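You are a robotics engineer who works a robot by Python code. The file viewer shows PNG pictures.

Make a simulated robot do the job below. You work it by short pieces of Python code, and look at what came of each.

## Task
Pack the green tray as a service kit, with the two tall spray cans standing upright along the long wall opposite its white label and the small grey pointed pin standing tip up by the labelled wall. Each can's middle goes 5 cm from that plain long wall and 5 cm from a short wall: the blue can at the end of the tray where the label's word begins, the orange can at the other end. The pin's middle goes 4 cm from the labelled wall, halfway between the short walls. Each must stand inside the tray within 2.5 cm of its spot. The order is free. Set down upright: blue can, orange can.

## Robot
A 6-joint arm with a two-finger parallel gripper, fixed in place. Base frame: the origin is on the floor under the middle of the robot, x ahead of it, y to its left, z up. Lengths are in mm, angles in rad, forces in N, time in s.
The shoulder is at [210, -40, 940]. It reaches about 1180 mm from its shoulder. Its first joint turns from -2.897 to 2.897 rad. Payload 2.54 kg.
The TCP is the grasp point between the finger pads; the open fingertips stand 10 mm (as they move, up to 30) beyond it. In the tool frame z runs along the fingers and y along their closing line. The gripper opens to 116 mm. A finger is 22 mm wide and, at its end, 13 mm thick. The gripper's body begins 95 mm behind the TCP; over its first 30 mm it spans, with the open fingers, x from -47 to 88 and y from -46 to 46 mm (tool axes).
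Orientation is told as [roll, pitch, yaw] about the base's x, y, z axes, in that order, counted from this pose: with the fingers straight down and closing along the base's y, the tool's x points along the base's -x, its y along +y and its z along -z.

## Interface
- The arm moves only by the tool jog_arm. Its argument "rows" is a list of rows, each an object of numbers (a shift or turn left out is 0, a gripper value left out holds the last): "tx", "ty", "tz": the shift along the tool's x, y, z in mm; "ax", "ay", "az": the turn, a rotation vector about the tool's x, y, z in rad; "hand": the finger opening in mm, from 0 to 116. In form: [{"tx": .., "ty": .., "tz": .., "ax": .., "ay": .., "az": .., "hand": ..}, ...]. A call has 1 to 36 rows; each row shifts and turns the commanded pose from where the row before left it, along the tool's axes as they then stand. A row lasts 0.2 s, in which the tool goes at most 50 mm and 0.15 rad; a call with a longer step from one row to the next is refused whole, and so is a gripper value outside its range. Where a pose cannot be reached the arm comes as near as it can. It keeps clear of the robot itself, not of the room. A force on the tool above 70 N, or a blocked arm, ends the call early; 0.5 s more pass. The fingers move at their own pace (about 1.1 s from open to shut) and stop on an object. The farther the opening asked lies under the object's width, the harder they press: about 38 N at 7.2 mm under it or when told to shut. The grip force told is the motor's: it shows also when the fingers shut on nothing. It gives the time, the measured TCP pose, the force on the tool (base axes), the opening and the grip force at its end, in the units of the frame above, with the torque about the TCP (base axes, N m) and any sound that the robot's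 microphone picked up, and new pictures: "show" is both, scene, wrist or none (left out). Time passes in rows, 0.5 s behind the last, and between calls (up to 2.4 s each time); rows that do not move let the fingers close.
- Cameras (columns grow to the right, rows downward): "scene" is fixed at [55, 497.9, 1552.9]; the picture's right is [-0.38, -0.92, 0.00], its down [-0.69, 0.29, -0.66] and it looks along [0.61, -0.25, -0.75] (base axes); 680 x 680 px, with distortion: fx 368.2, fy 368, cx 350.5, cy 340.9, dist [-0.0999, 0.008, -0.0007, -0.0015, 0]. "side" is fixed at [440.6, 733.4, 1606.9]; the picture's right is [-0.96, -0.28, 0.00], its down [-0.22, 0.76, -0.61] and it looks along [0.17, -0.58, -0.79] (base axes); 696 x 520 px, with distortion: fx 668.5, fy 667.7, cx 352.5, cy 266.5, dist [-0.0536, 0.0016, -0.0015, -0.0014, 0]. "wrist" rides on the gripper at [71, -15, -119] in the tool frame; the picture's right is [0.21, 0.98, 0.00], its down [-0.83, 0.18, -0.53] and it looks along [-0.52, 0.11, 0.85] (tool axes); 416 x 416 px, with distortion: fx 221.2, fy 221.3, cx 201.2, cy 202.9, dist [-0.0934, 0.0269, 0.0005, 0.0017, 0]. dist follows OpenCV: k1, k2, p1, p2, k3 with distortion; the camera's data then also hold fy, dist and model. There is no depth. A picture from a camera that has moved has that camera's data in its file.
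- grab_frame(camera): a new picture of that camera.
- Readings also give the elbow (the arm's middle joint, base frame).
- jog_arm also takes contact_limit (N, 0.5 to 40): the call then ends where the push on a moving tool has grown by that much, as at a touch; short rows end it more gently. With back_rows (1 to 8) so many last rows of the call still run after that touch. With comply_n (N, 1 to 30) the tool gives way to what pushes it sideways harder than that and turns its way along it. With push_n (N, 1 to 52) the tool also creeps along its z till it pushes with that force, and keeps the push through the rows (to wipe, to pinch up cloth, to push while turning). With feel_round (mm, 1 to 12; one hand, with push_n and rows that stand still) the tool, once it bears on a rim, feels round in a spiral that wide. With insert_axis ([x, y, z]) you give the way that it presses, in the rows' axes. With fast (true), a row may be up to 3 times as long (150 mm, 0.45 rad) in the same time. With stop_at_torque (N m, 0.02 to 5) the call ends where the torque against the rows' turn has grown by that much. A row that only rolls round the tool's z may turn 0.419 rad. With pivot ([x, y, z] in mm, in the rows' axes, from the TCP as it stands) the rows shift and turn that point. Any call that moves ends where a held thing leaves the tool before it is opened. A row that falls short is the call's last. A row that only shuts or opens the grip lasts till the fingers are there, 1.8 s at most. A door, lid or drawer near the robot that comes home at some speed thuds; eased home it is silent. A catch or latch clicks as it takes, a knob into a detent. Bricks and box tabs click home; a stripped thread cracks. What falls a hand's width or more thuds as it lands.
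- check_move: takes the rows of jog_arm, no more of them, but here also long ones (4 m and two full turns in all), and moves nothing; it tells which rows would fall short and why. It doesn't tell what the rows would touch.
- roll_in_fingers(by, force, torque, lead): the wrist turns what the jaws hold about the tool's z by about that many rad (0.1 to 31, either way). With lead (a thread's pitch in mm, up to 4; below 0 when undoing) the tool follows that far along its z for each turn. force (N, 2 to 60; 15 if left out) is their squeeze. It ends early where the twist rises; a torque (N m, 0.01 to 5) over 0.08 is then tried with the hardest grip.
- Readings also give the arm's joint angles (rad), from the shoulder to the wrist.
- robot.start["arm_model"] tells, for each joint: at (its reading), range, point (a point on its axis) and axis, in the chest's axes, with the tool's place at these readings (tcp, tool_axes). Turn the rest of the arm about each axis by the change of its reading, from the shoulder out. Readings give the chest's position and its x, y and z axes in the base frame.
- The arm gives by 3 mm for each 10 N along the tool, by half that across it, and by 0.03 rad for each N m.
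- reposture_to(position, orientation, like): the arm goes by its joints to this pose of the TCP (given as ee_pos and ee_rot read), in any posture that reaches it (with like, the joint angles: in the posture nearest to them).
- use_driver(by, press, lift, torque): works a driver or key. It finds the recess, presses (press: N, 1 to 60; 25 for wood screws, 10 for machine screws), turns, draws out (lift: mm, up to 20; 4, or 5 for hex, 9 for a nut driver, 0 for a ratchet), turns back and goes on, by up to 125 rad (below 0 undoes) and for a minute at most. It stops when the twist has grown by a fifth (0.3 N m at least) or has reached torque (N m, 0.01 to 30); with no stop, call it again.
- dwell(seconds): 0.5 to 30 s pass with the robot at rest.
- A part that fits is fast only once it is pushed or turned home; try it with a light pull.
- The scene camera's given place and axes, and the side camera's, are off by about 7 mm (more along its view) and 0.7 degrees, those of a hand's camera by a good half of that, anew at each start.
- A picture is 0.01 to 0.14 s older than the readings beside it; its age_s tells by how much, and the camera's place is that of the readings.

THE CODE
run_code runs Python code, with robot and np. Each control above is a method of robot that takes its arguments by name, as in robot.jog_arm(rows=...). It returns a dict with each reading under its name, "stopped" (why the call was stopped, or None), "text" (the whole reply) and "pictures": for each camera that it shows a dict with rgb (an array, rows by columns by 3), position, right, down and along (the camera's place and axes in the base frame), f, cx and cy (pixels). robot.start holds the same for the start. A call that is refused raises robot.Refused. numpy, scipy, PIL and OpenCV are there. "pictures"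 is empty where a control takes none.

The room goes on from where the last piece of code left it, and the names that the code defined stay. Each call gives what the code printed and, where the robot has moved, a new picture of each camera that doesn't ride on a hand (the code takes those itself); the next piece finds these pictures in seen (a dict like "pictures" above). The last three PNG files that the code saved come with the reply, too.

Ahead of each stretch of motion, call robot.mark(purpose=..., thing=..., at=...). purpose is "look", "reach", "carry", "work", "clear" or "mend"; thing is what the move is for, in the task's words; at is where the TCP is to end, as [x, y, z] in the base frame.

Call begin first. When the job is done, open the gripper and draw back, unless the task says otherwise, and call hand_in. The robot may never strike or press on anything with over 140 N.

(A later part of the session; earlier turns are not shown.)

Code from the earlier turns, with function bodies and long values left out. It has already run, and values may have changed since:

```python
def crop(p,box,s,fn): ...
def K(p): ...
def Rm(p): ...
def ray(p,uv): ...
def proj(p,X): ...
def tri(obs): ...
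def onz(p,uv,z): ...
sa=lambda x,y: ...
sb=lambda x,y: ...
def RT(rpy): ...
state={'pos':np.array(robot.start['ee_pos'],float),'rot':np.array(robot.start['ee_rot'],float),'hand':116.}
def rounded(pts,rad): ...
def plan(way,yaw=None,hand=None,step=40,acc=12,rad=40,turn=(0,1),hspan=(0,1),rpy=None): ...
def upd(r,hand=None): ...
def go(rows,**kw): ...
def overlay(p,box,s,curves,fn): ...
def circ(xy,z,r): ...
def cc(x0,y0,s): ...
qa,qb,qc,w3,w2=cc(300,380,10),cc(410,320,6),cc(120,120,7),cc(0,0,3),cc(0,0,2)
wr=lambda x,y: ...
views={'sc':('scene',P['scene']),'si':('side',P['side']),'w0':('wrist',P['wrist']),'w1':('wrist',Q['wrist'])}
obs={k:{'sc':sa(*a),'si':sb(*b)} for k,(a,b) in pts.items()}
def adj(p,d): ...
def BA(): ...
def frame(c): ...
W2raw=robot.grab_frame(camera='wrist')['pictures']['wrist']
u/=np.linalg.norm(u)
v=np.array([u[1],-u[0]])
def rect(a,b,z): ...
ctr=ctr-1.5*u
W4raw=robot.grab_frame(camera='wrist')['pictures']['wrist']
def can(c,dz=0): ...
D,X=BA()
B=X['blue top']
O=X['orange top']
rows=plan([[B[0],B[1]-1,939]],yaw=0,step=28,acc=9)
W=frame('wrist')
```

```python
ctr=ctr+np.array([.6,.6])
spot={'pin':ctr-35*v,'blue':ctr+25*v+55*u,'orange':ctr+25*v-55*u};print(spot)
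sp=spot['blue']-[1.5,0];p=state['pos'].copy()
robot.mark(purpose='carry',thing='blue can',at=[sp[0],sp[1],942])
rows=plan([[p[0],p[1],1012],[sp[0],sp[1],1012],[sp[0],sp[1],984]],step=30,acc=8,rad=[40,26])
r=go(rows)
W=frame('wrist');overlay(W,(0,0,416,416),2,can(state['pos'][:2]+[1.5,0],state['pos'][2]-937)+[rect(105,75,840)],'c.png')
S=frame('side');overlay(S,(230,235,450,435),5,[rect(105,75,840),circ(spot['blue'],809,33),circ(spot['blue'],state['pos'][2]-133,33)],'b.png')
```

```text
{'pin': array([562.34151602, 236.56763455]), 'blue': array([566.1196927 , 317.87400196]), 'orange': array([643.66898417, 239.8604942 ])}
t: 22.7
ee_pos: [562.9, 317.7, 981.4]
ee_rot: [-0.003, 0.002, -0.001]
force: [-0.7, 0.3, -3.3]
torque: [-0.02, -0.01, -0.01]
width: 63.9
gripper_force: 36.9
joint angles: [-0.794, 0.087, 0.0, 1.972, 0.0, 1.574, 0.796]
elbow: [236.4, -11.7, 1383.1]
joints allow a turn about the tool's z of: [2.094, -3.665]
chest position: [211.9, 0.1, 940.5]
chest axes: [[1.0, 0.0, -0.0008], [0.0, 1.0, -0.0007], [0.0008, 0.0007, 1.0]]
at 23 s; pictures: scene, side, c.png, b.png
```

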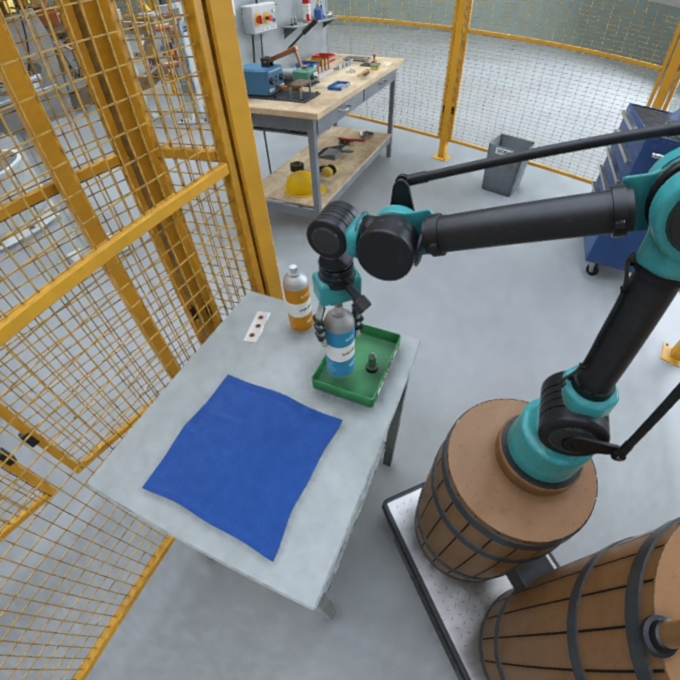

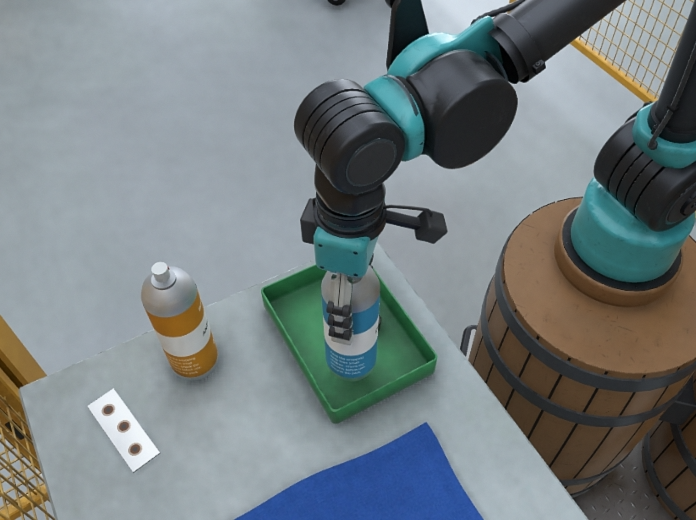

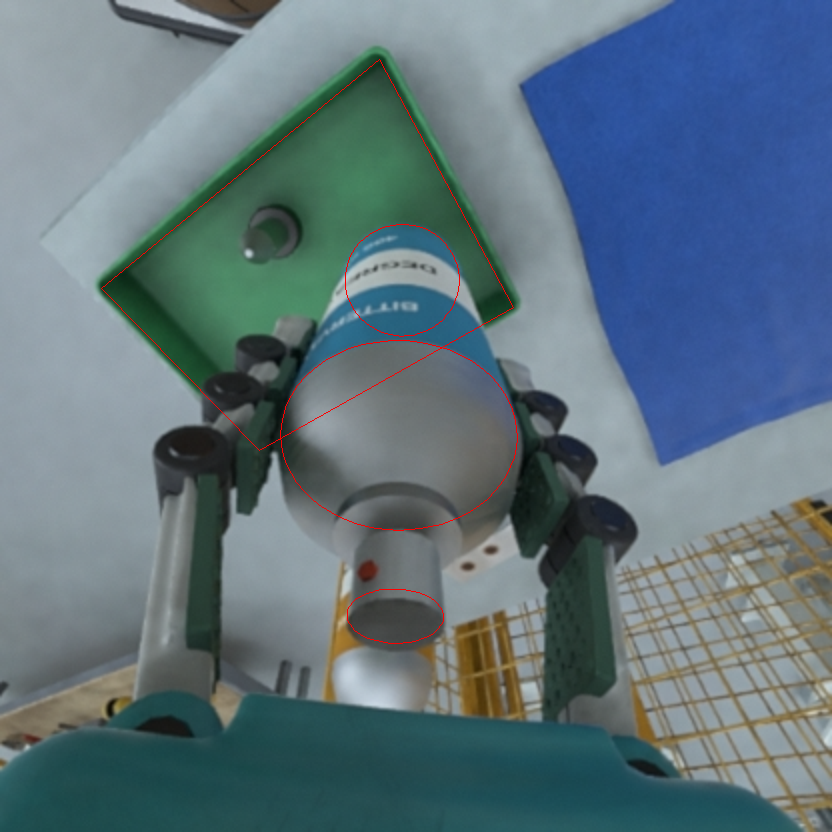

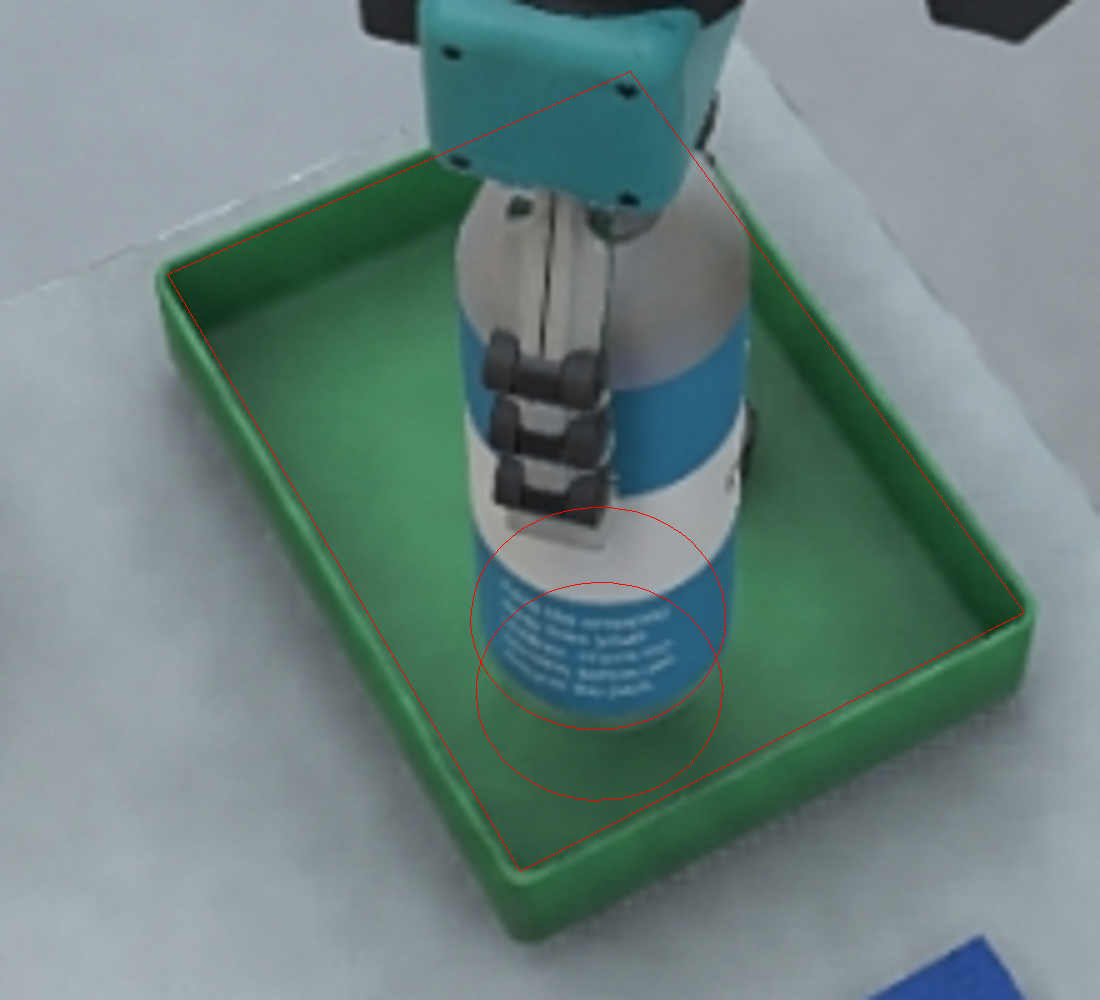

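```python
rows=[{'tx':-.3,'tz':5.}]*6+[{'tz':3.}]+[{'tz':2.}]*7
r=go(rows,contact_limit=4)
S=frame('side');overlay(S,(230,235,450,435),5,[rect(105,75,840),circ(spot['blue'],809,33)],'b.png')
```

```text
t: 25.8
ee_pos: [564.3, 317.5, 942.5]
ee_rot: [-0.003, 0.004, -0.001]
force: [0.0, 0.0, -4.0]
torque: [-0.01, -0.02, 0.0]
width: 63.9
gripper_force: 36.7
joint angles: [-0.789, 0.133, 0.0, 2.079, 0.0, 1.574, 0.791]
elbow: [252.0, 1.8, 1383.1]
joints allow a turn about the tool's z of: [2.094, -3.665]
chest position: [211.9, 0.1, 940.5]
chest axes: [[1.0, 0.0, -0.0008], [0.0, 1.0, -0.0007], [0.0008, 0.0007, 1.0]]
stopped in row 13: the force on the tool changed by as much as was asked; the commanded pose now lies on the row's line, as far along as the tool got
at 26 s; pictures: scene, side, b.png
```

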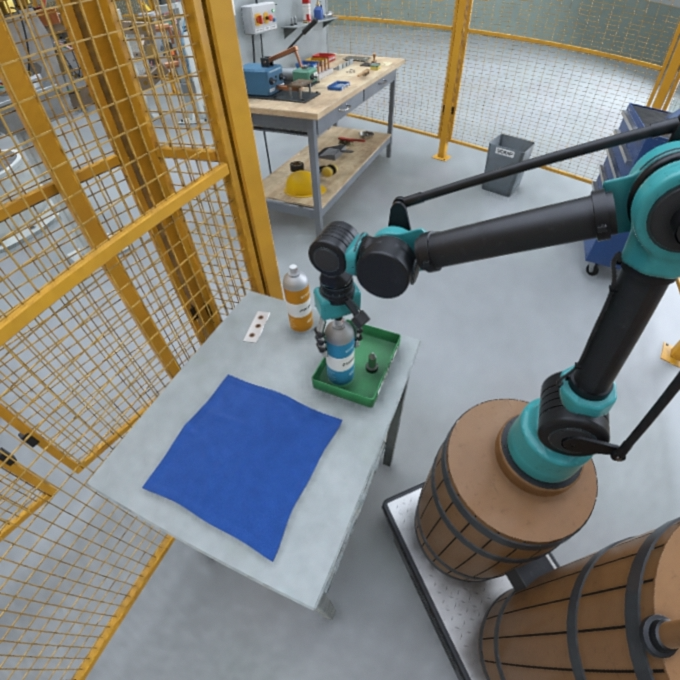

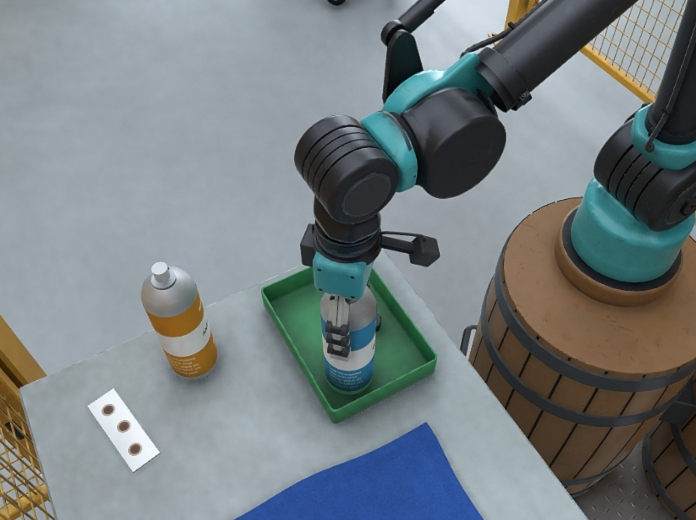

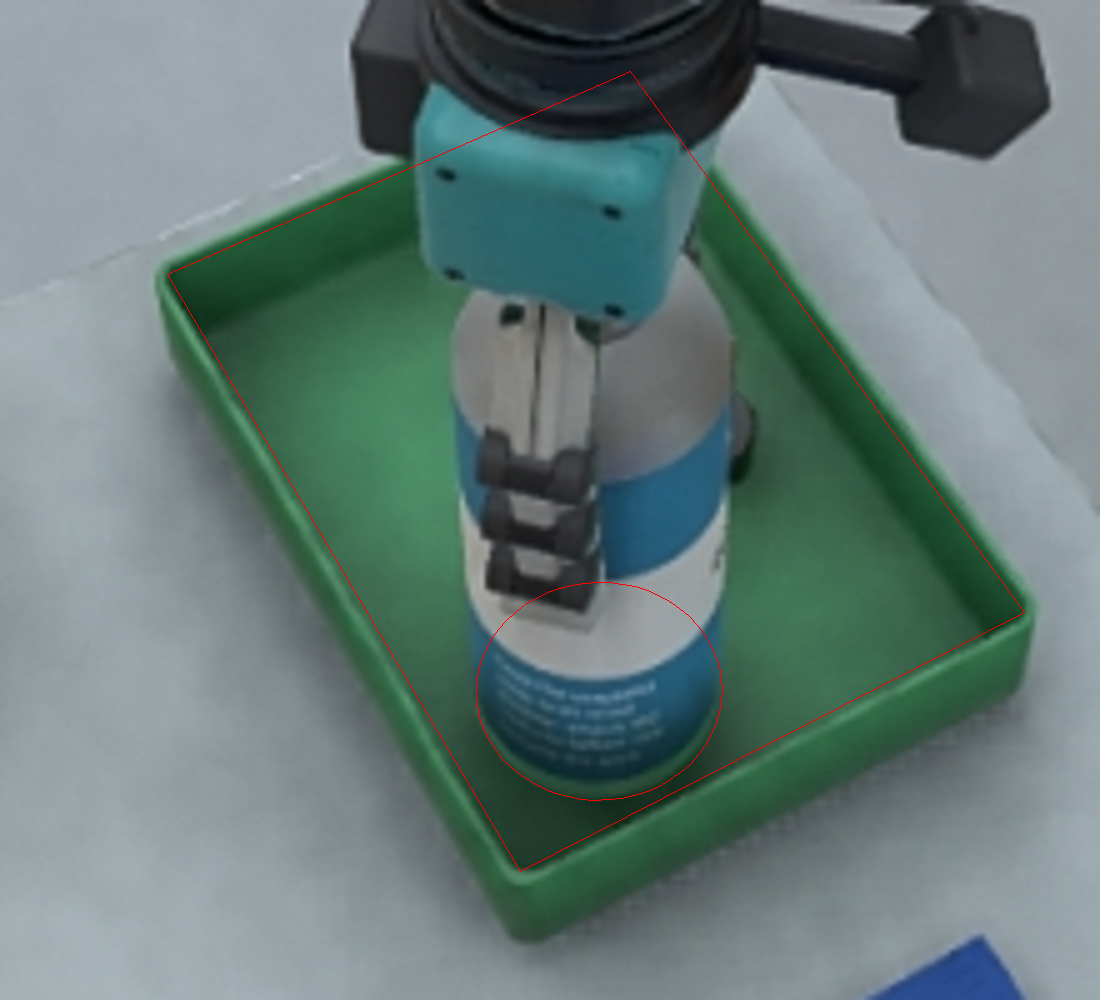

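```python
p=state['pos'].copy()
robot.mark(purpose='clear',thing='blue can',at=list(p))
r=go([{'hand':102.}])
robot.mark(purpose='reach',thing='orange can',at=[O[0]+1,O[1]-1,939])
rows=plan([[p[0],p[1],1072],[O[0]+1,O[1]-1,1072],[O[0]+1,O[1]-1,1042]],yaw=0,step=40,acc=12,rad=[60,28])
r=go(rows)
W5raw=robot.grab_frame(camera='wrist')['pictures']['wrist'];W=adj(W5raw,D[2])
overlay(W,(0,0,416,416),3,can(O,2)+[rect(105,75,840)],'c.png')
```

```text
t: 26.8
ee_pos: [564.3, 317.1, 942.3]
ee_rot: [-0.003, 0.002, -0.001]
force: [0.1, -0.9, 0.6]
mean force: [-0.14, 0.34, -0.38]
torque: [0.01, 0.0, 0.0]
width: 102.4
gripper_force: 0.1
joint angles: [-0.789, 0.134, 0.0, 2.08, -0.002, 1.574, 0.791]
elbow: [252.0, 1.8, 1383.1]
joints allow a turn about the tool's z of: [2.094, -3.665]
chest position: [211.8, 0.0, 940.6]
chest axes: [[1.0, 0.0, -0.0007], [0.0, 1.0, -0.0006], [0.0007, 0.0006, 1.0]]
t: 29.5
ee_pos: [778.1, 352.0, 1043.5]
ee_rot: [-0.001, -0.003, 0.0]
force: [0.0, -0.3, 0.6]
torque: [0.04, 0.0, 0.02]
width: 102.4
gripper_force: 0.1
joint angles: [-0.604, 0.454, 0.0, 1.696, -0.002, 1.567, 0.606]
elbow: [370.0, 69.3, 1337.0]
joints allow a turn about the tool's z of: [2.269, -3.491]
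chest position: [212.0, 0.2, 940.5]
chest axes: [[1.0, 0.0, -0.0009], [0.0, 1.0, -0.0008], [0.0009, 0.0008, 1.0]]
at 29 s; pictures: scene, side, c.png
```

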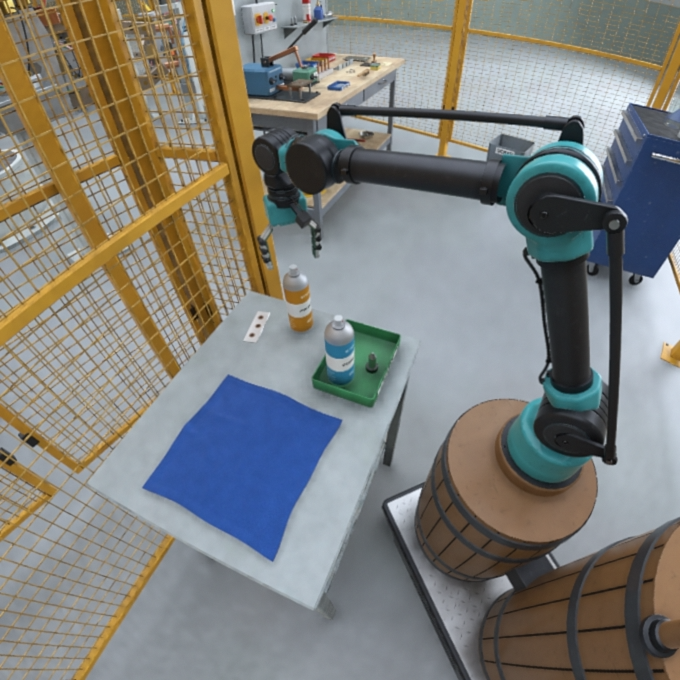

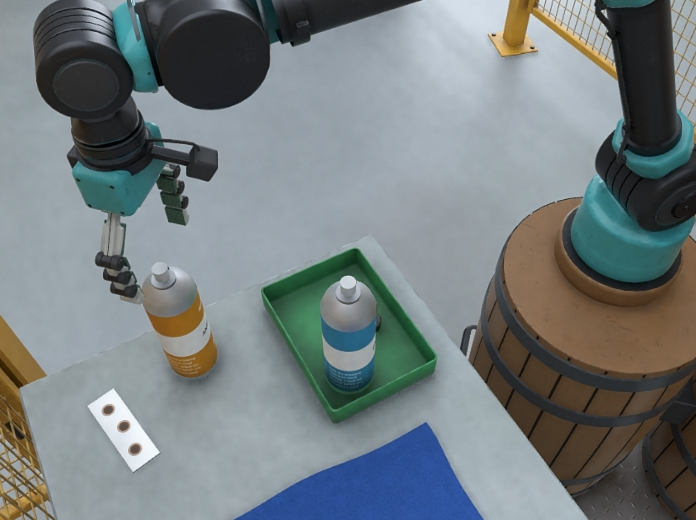

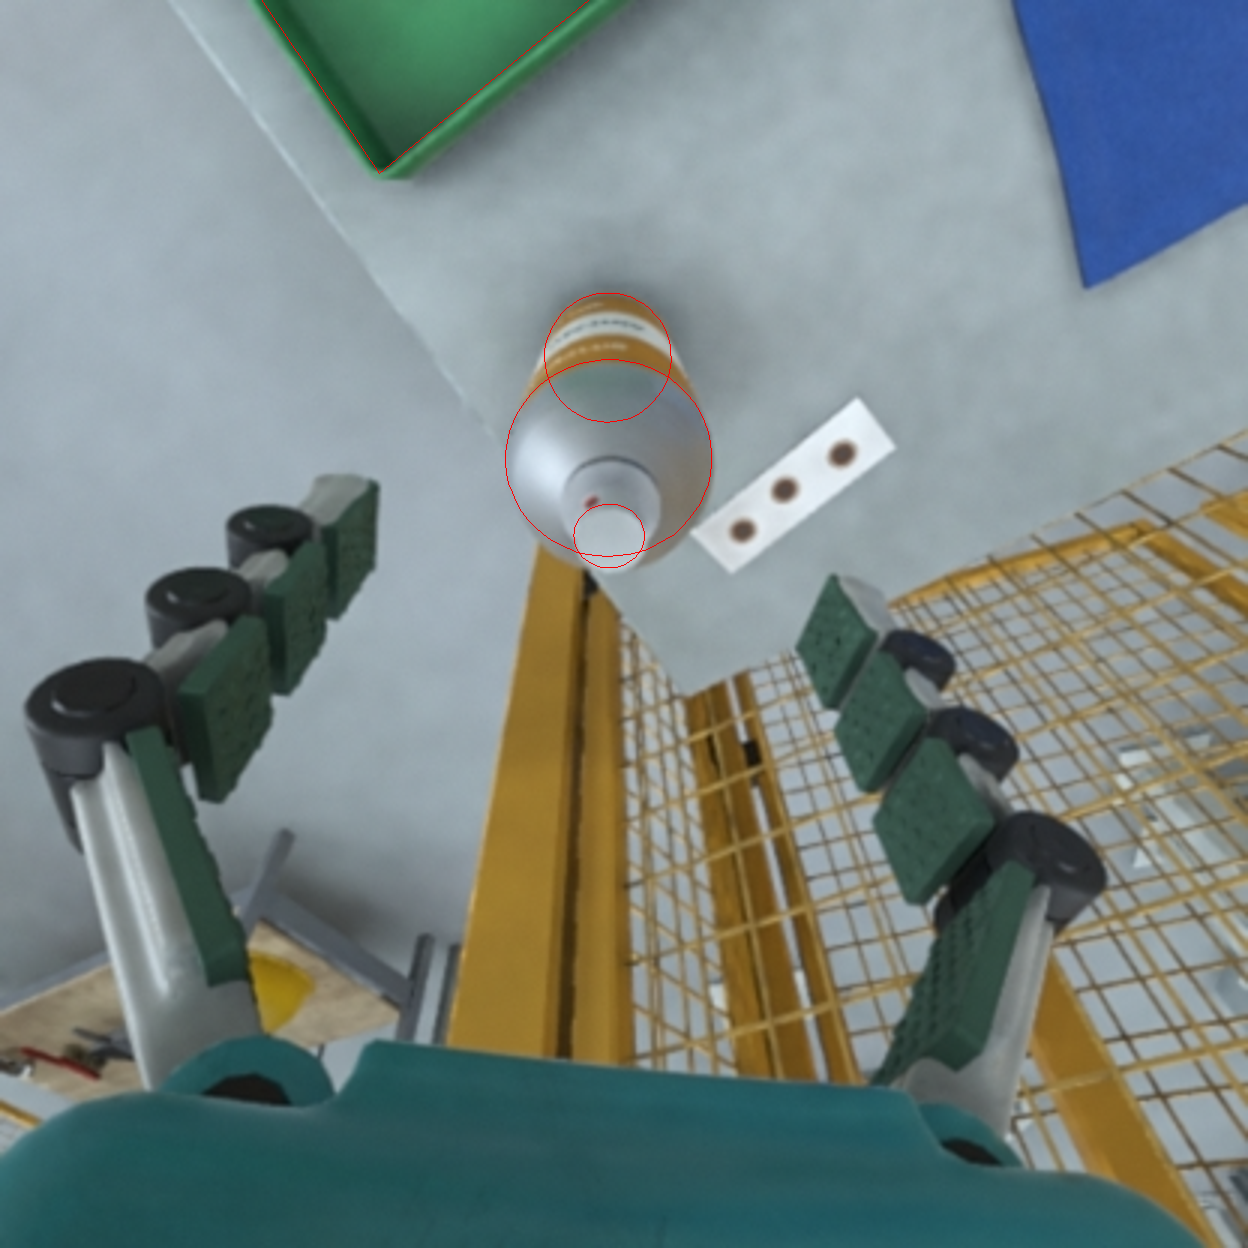

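```python
rows=plan([[O[0]+1.5,O[1],939]],step=28,acc=9)
r=go(rows)
if r['stopped'] is None: r=go([{'hand':57.}])
W=frame('wrist');overlay(W,(0,0,416,416),2,can(O,2),'c.png')
```

```text
t: 31.0
ee_pos: [779.3, 352.1, 938.0]
ee_rot: [-0.001, -0.003, 0.0]
force: [0.5, 0.0, -0.7]
torque: [-0.02, -0.01, -0.01]
width: 102.4
gripper_force: 0.0
joint angles: [-0.604, 0.518, 0.0, 1.941, -0.002, 1.566, 0.604]
elbow: [392.9, 83.6, 1325.4]
joints allow a turn about the tool's z of: [2.269, -3.491]
chest position: [212.0, 0.3, 940.5]
chest axes: [[1.0, 0.0, -0.0009], [0.0, 1.0, -0.0009], [0.0009, 0.0009, 1.0]]
t: 32.6
ee_pos: [779.7, 352.5, 938.4]
ee_rot: [-0.002, 0.001, 0.0]
force: [-1.1, 0.3, -0.3]
mean force: [-0.05, 0.4, 0.43]
torque: [0.06, 0.1, 0.01]
width: 64.1
gripper_force: 37.4
joint angles: [-0.604, 0.522, 0.0, 1.937, 0.0, 1.571, 0.604]
elbow: [393.8, 86.0, 1326.2]
joints allow a turn about the tool's z of: [2.269, -3.491]
chest position: [212.0, 0.4, 940.5]
chest axes: [[1.0, 0.0, -0.0009], [0.0, 1.0, -0.0009], [0.0009, 0.0009, 1.0]]
at 33 s; pictures: scene, side, c.png
```

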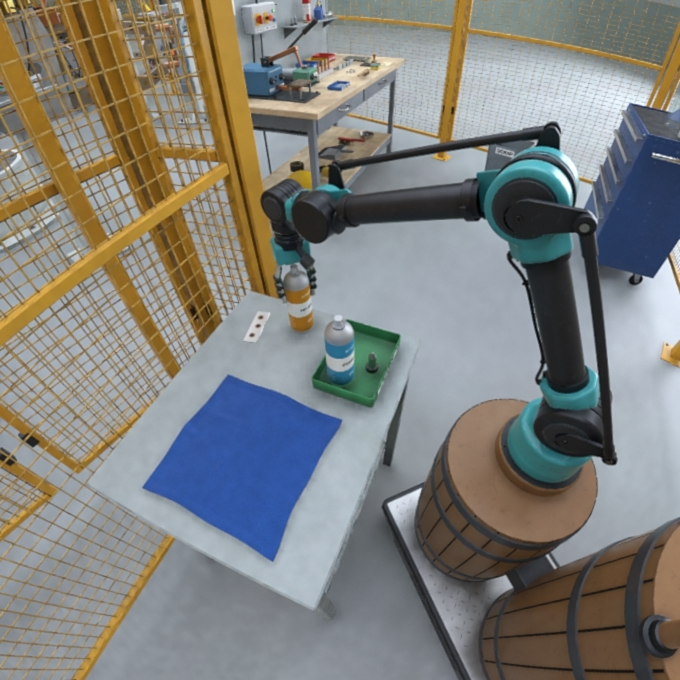

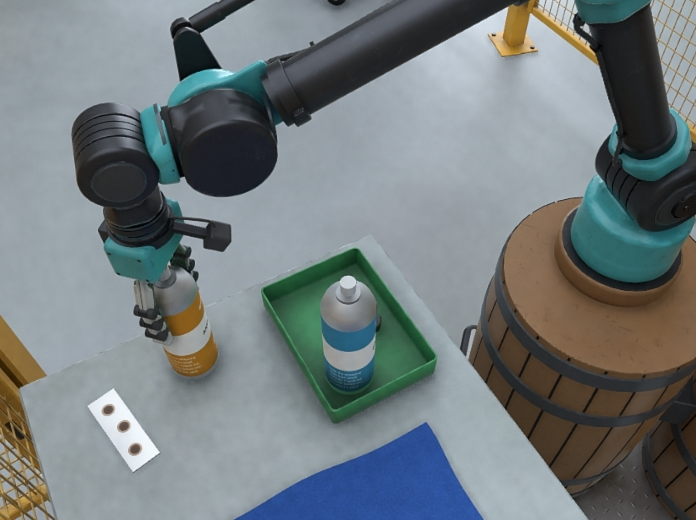

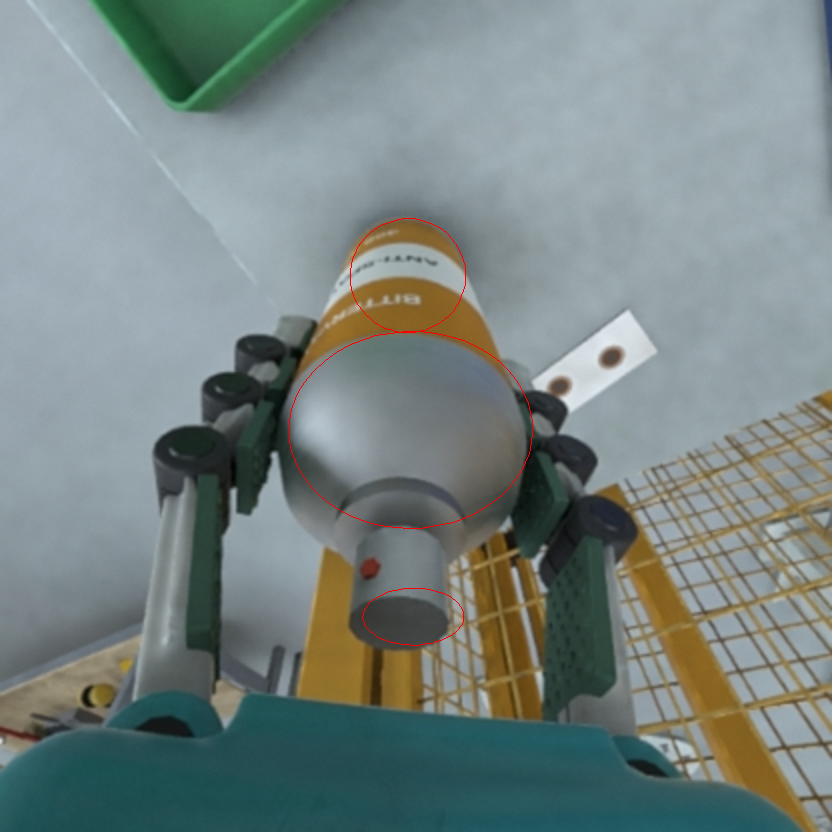

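```python
sp=spot['orange']+[1.5,0];p=state['pos'].copy()
robot.mark(purpose='carry',thing='orange can',at=[sp[0],sp[1],942])
rows=plan([[p[0],p[1],1012],[sp[0],sp[1],1012],[sp[0],sp[1],982]],step=30,acc=8,rad=[40,28])
r=go(rows)
W=frame('wrist');overlay(W,(0,0,416,416),2,can(state['pos'][:2],state['pos'][2]-937)+[rect(105,75,840)],'c.png')
S=frame('side');overlay(S,(230,205,450,435),5,[rect(105,75,840),circ(spot['orange'],809,33),circ(spot['orange'],state['pos'][2]-133,33)],'b.png')
```

```text
t: 35.3
ee_pos: [644.7, 243.3, 979.7]
ee_rot: [-0.002, 0.0, 0.0]
force: [0.4, 0.1, -4.0]
torque: [0.01, -0.02, 0.0]
width: 64.1
gripper_force: 37.1
joint angles: [-0.576, 0.124, 0.0, 1.976, -0.002, 1.571, 0.576]
elbow: [254.9, -10.5, 1380.3]
joints allow a turn about the tool's z of: [2.443, -3.491]
chest position: [212.0, 0.0, 940.5]
chest axes: [[1.0, 0.0, -0.0008], [0.0, 1.0, -0.0005], [0.0008, 0.0005, 1.0]]
at 35 s; pictures: scene, side, c.png, b.png
```

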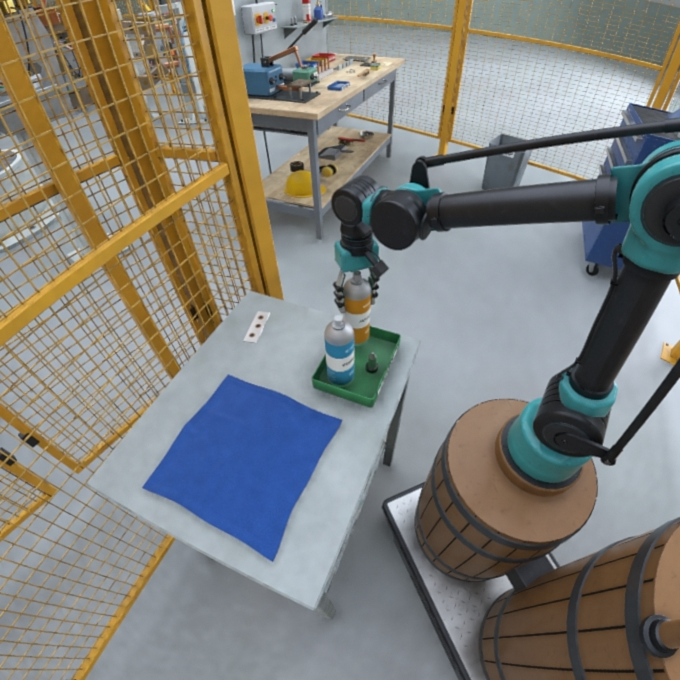

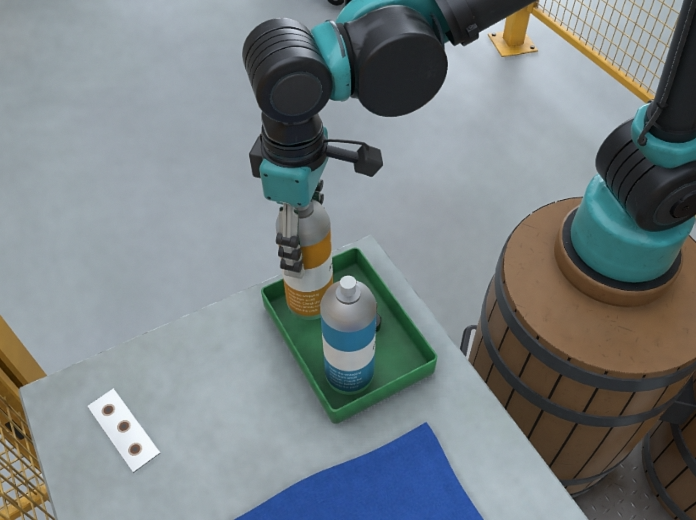

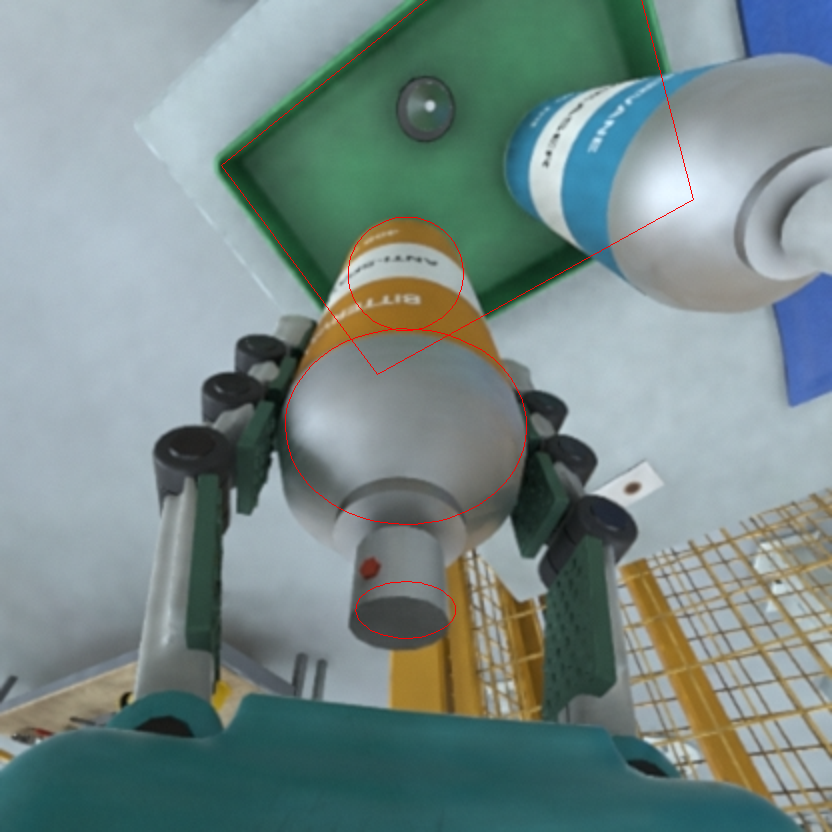

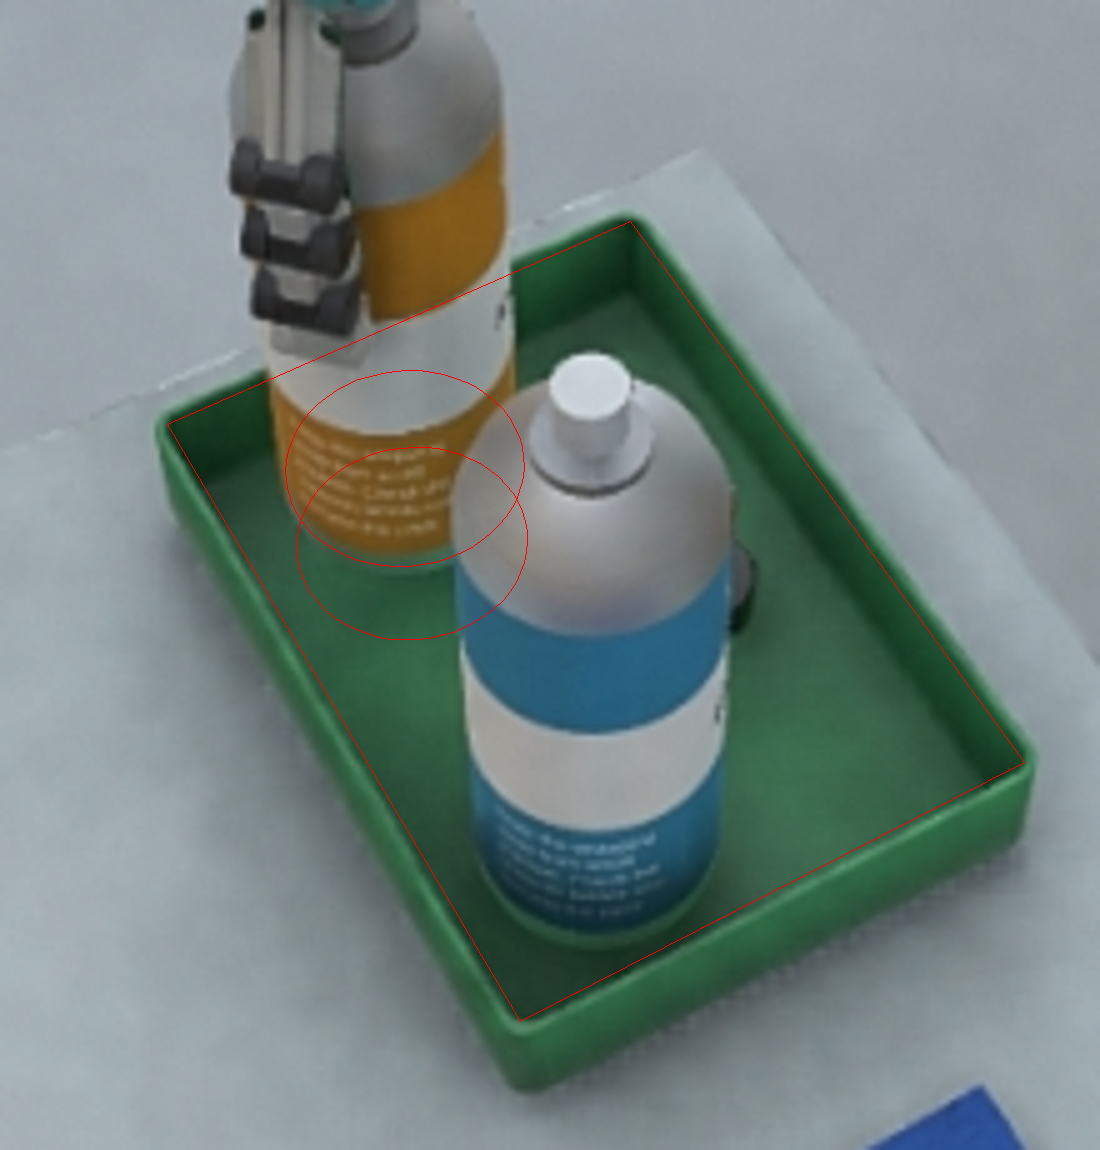

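```python
rows=[{'tx':.25,'ty':-.5,'tz':5.}]*6+[{'tz':2.}]*8
r=go(rows,contact_limit=4)
S=frame('side');overlay(S,(230,205,450,435),5,[rect(105,75,840),circ(spot['orange'],809,33)],'b.png')
```

```text
t: 38.2
ee_pos: [644.5, 239.3, 940.4]
ee_rot: [-0.004, 0.0, 0.0]
force: [0.8, 0.1, -4.8]
torque: [0.01, 0.0, -0.02]
width: 64.1
gripper_force: 36.9
joint angles: [-0.572, 0.157, 0.0, 2.079, -0.003, 1.571, 0.572]
elbow: [268.5, -2.8, 1379.1]
joints allow a turn about the tool's z of: [2.443, -3.491]
chest position: [212.0, 0.0, 940.5]
chest axes: [[1.0, 0.0, -0.0008], [0.0, 1.0, -0.0005], [0.0008, 0.0005, 1.0]]
stopped in row 12: the force on the tool changed by as much as was asked; the commanded pose now lies on the row's line, as far along as the tool got
at 38 s; pictures: scene, side, b.png
```

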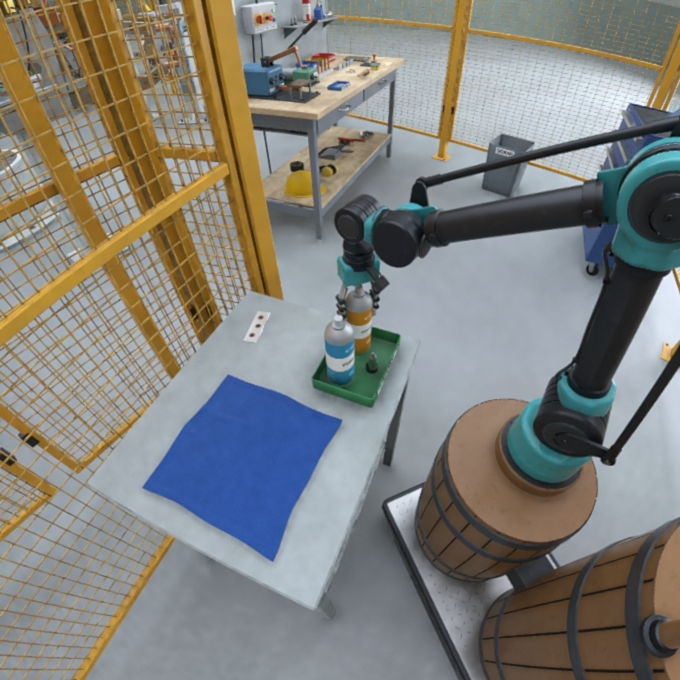

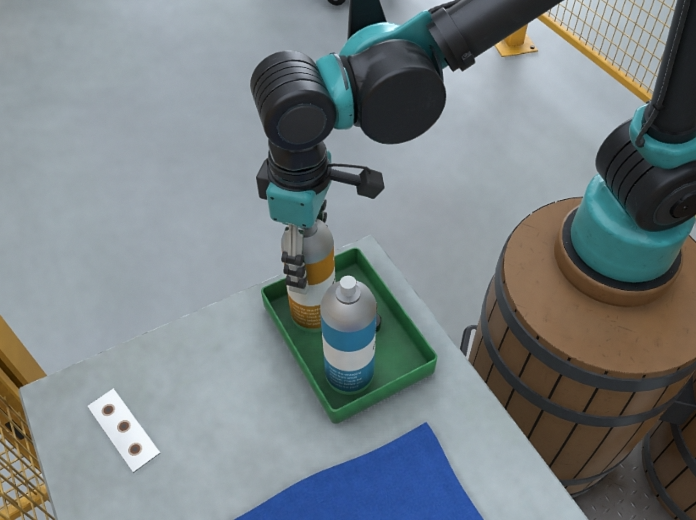

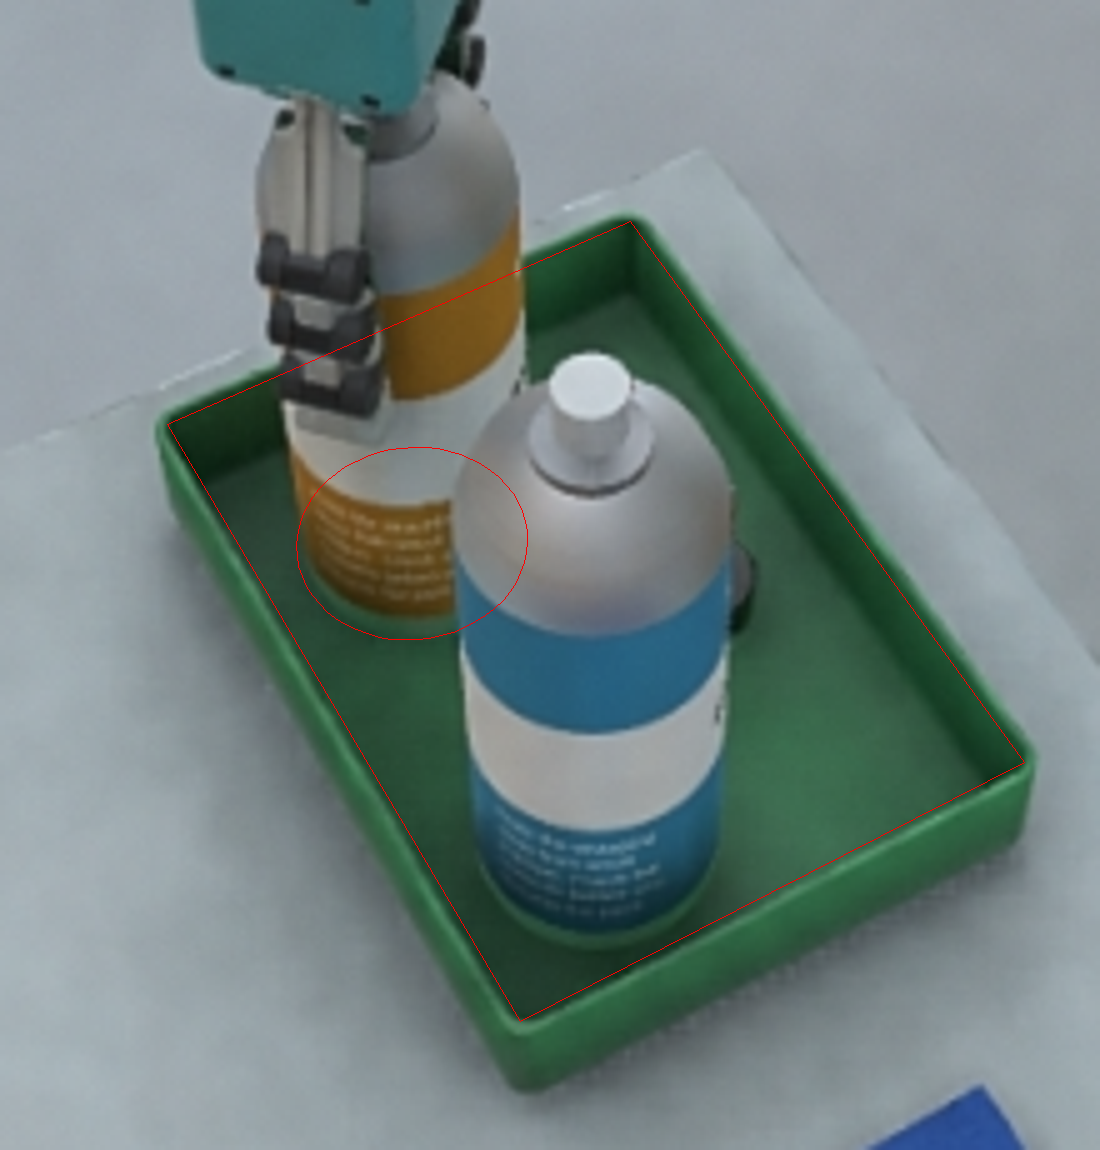

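```python
p=state['pos'].copy()
robot.mark(purpose='clear',thing='orange can',at=[p[0],p[1],1150])
r=go([{'hand':100.}])
r=go(plan([[p[0],p[1],1150]],step=42,acc=12))
cv=[rect(105,75,840)]+can(spot['blue'],5)+can(spot['orange'],5)+[circ(spot['pin'],809,16),[np.r_[spot['pin'],868]]]
W=frame('wrist');overlay(W,(90,0,330,240),5,cv,'c.png')
S=frame('side');overlay(S,(230,195,450,435),4,cv,'b.png')
C=frame('scene');overlay(C,(295,270,425,420),7,cv,'a.png')
```

```text
t: 39.2
ee_pos: [644.0, 239.0, 940.1]
ee_rot: [-0.004, 0.0, 0.0]
force: [0.5, 1.7, 0.1]
mean force: [0.19, 0.27, -0.3]
torque: [0.02, 0.0, 0.01]
width: 100.4
gripper_force: 0.0
joint angles: [-0.572, 0.157, 0.0, 2.079, -0.002, 1.571, 0.572]
elbow: [267.1, -3.4, 1379.0]
joints allow a turn about the tool's z of: [2.443, -3.491]
chest position: [211.9, -0.1, 940.6]
chest axes: [[1.0, 0.0, -0.0007], [0.0, 1.0, -0.0004], [0.0007, 0.0004, 1.0]]
t: 41.2
ee_pos: [643.2, 238.4, 1153.7]
ee_rot: [-0.004, 0.0, 0.0]
force: [-0.7, 0.3, 0.0]
torque: [0.03, 0.02, 0.03]
width: 100.4
gripper_force: 0.2
joint angles: [-0.574, 0.045, 0.0, 1.534, -0.002, 1.571, 0.574]
elbow: [228.5, -30.8, 1384.4]
joints allow a turn about the tool's z of: [2.443, -3.491]
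chest position: [211.8, -0.2, 940.6]
chest axes: [[1.0, 0.0, -0.0007], [0.0, 1.0, -0.0004], [0.0007, 0.0004, 1.0]]
at 41 s; pictures: scene, side, c.png, b.png, a.png
```

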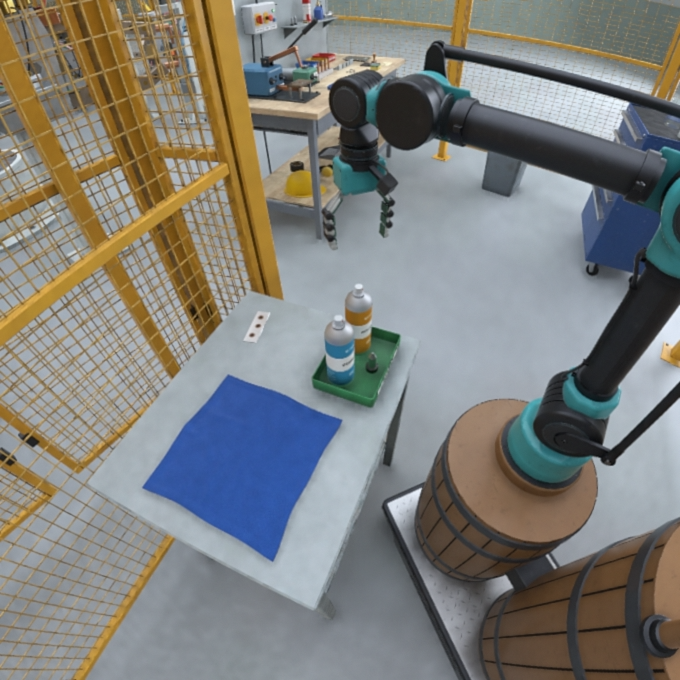

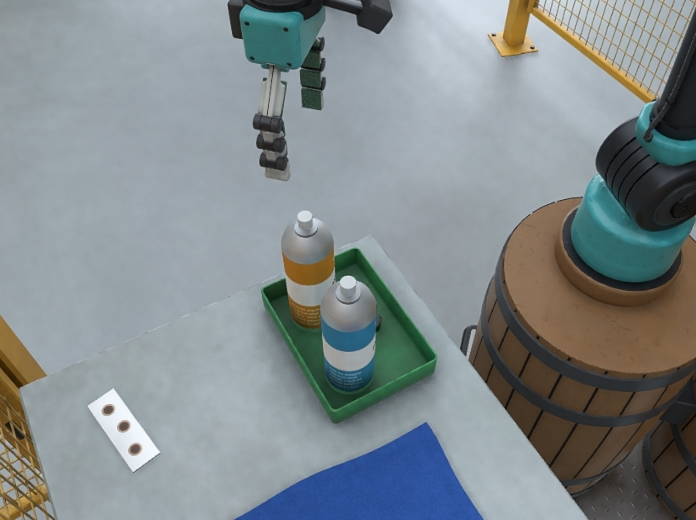

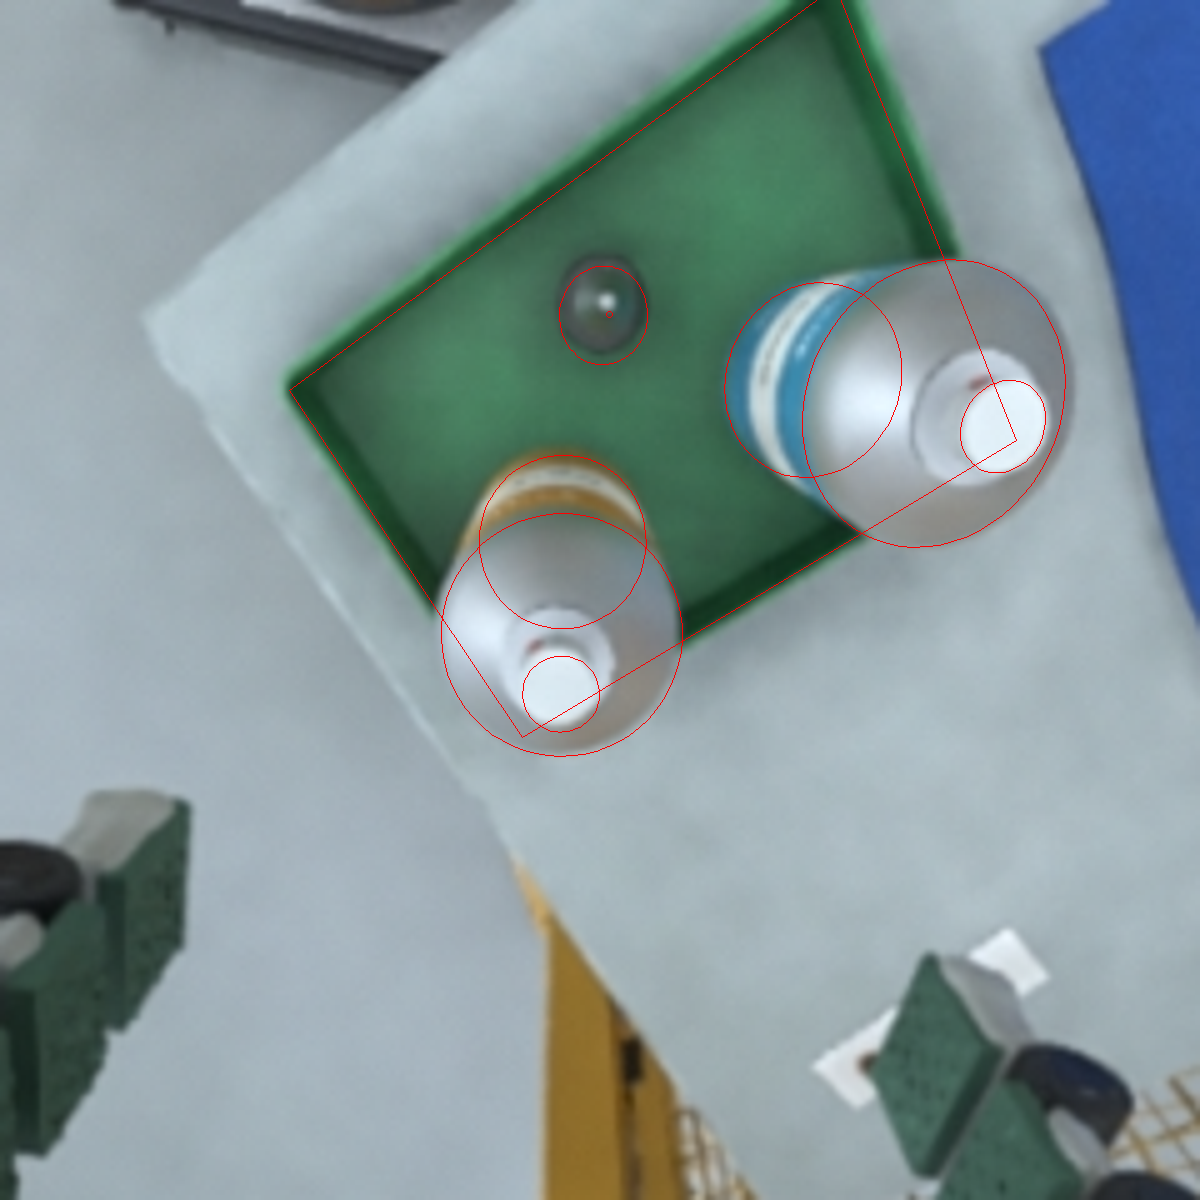

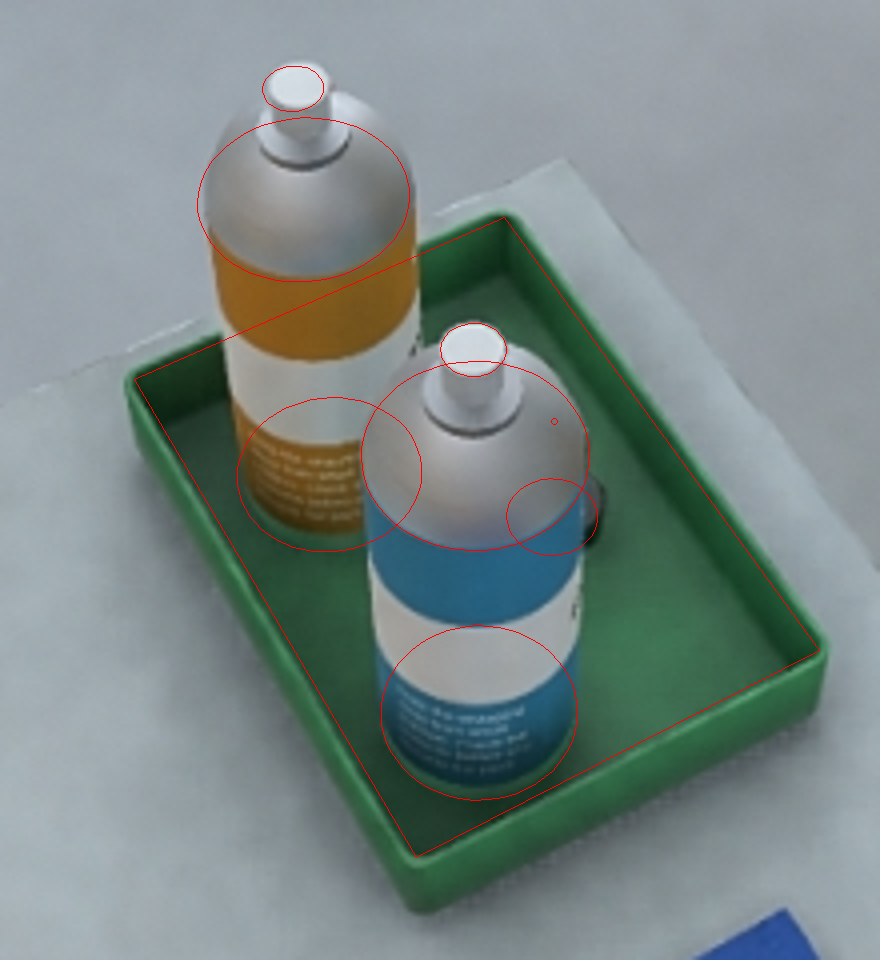

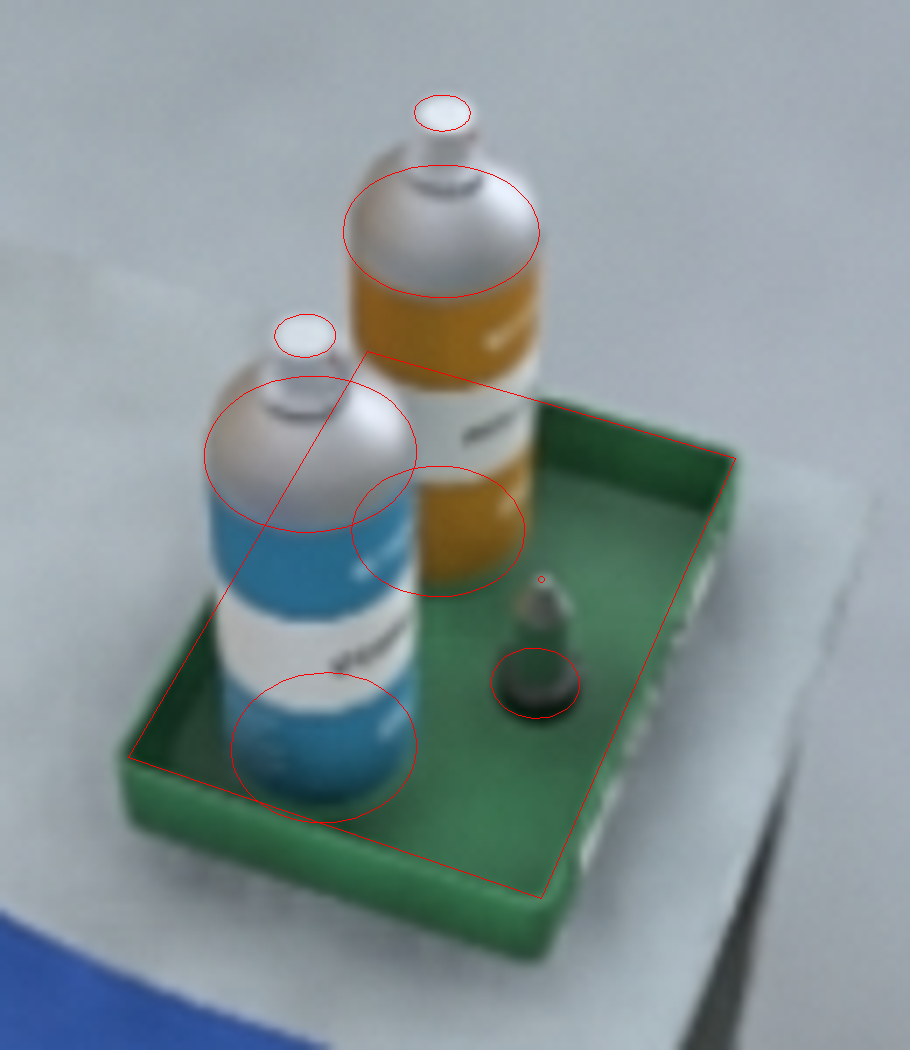

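Request:
hand_in()

```text
Handed in.
```

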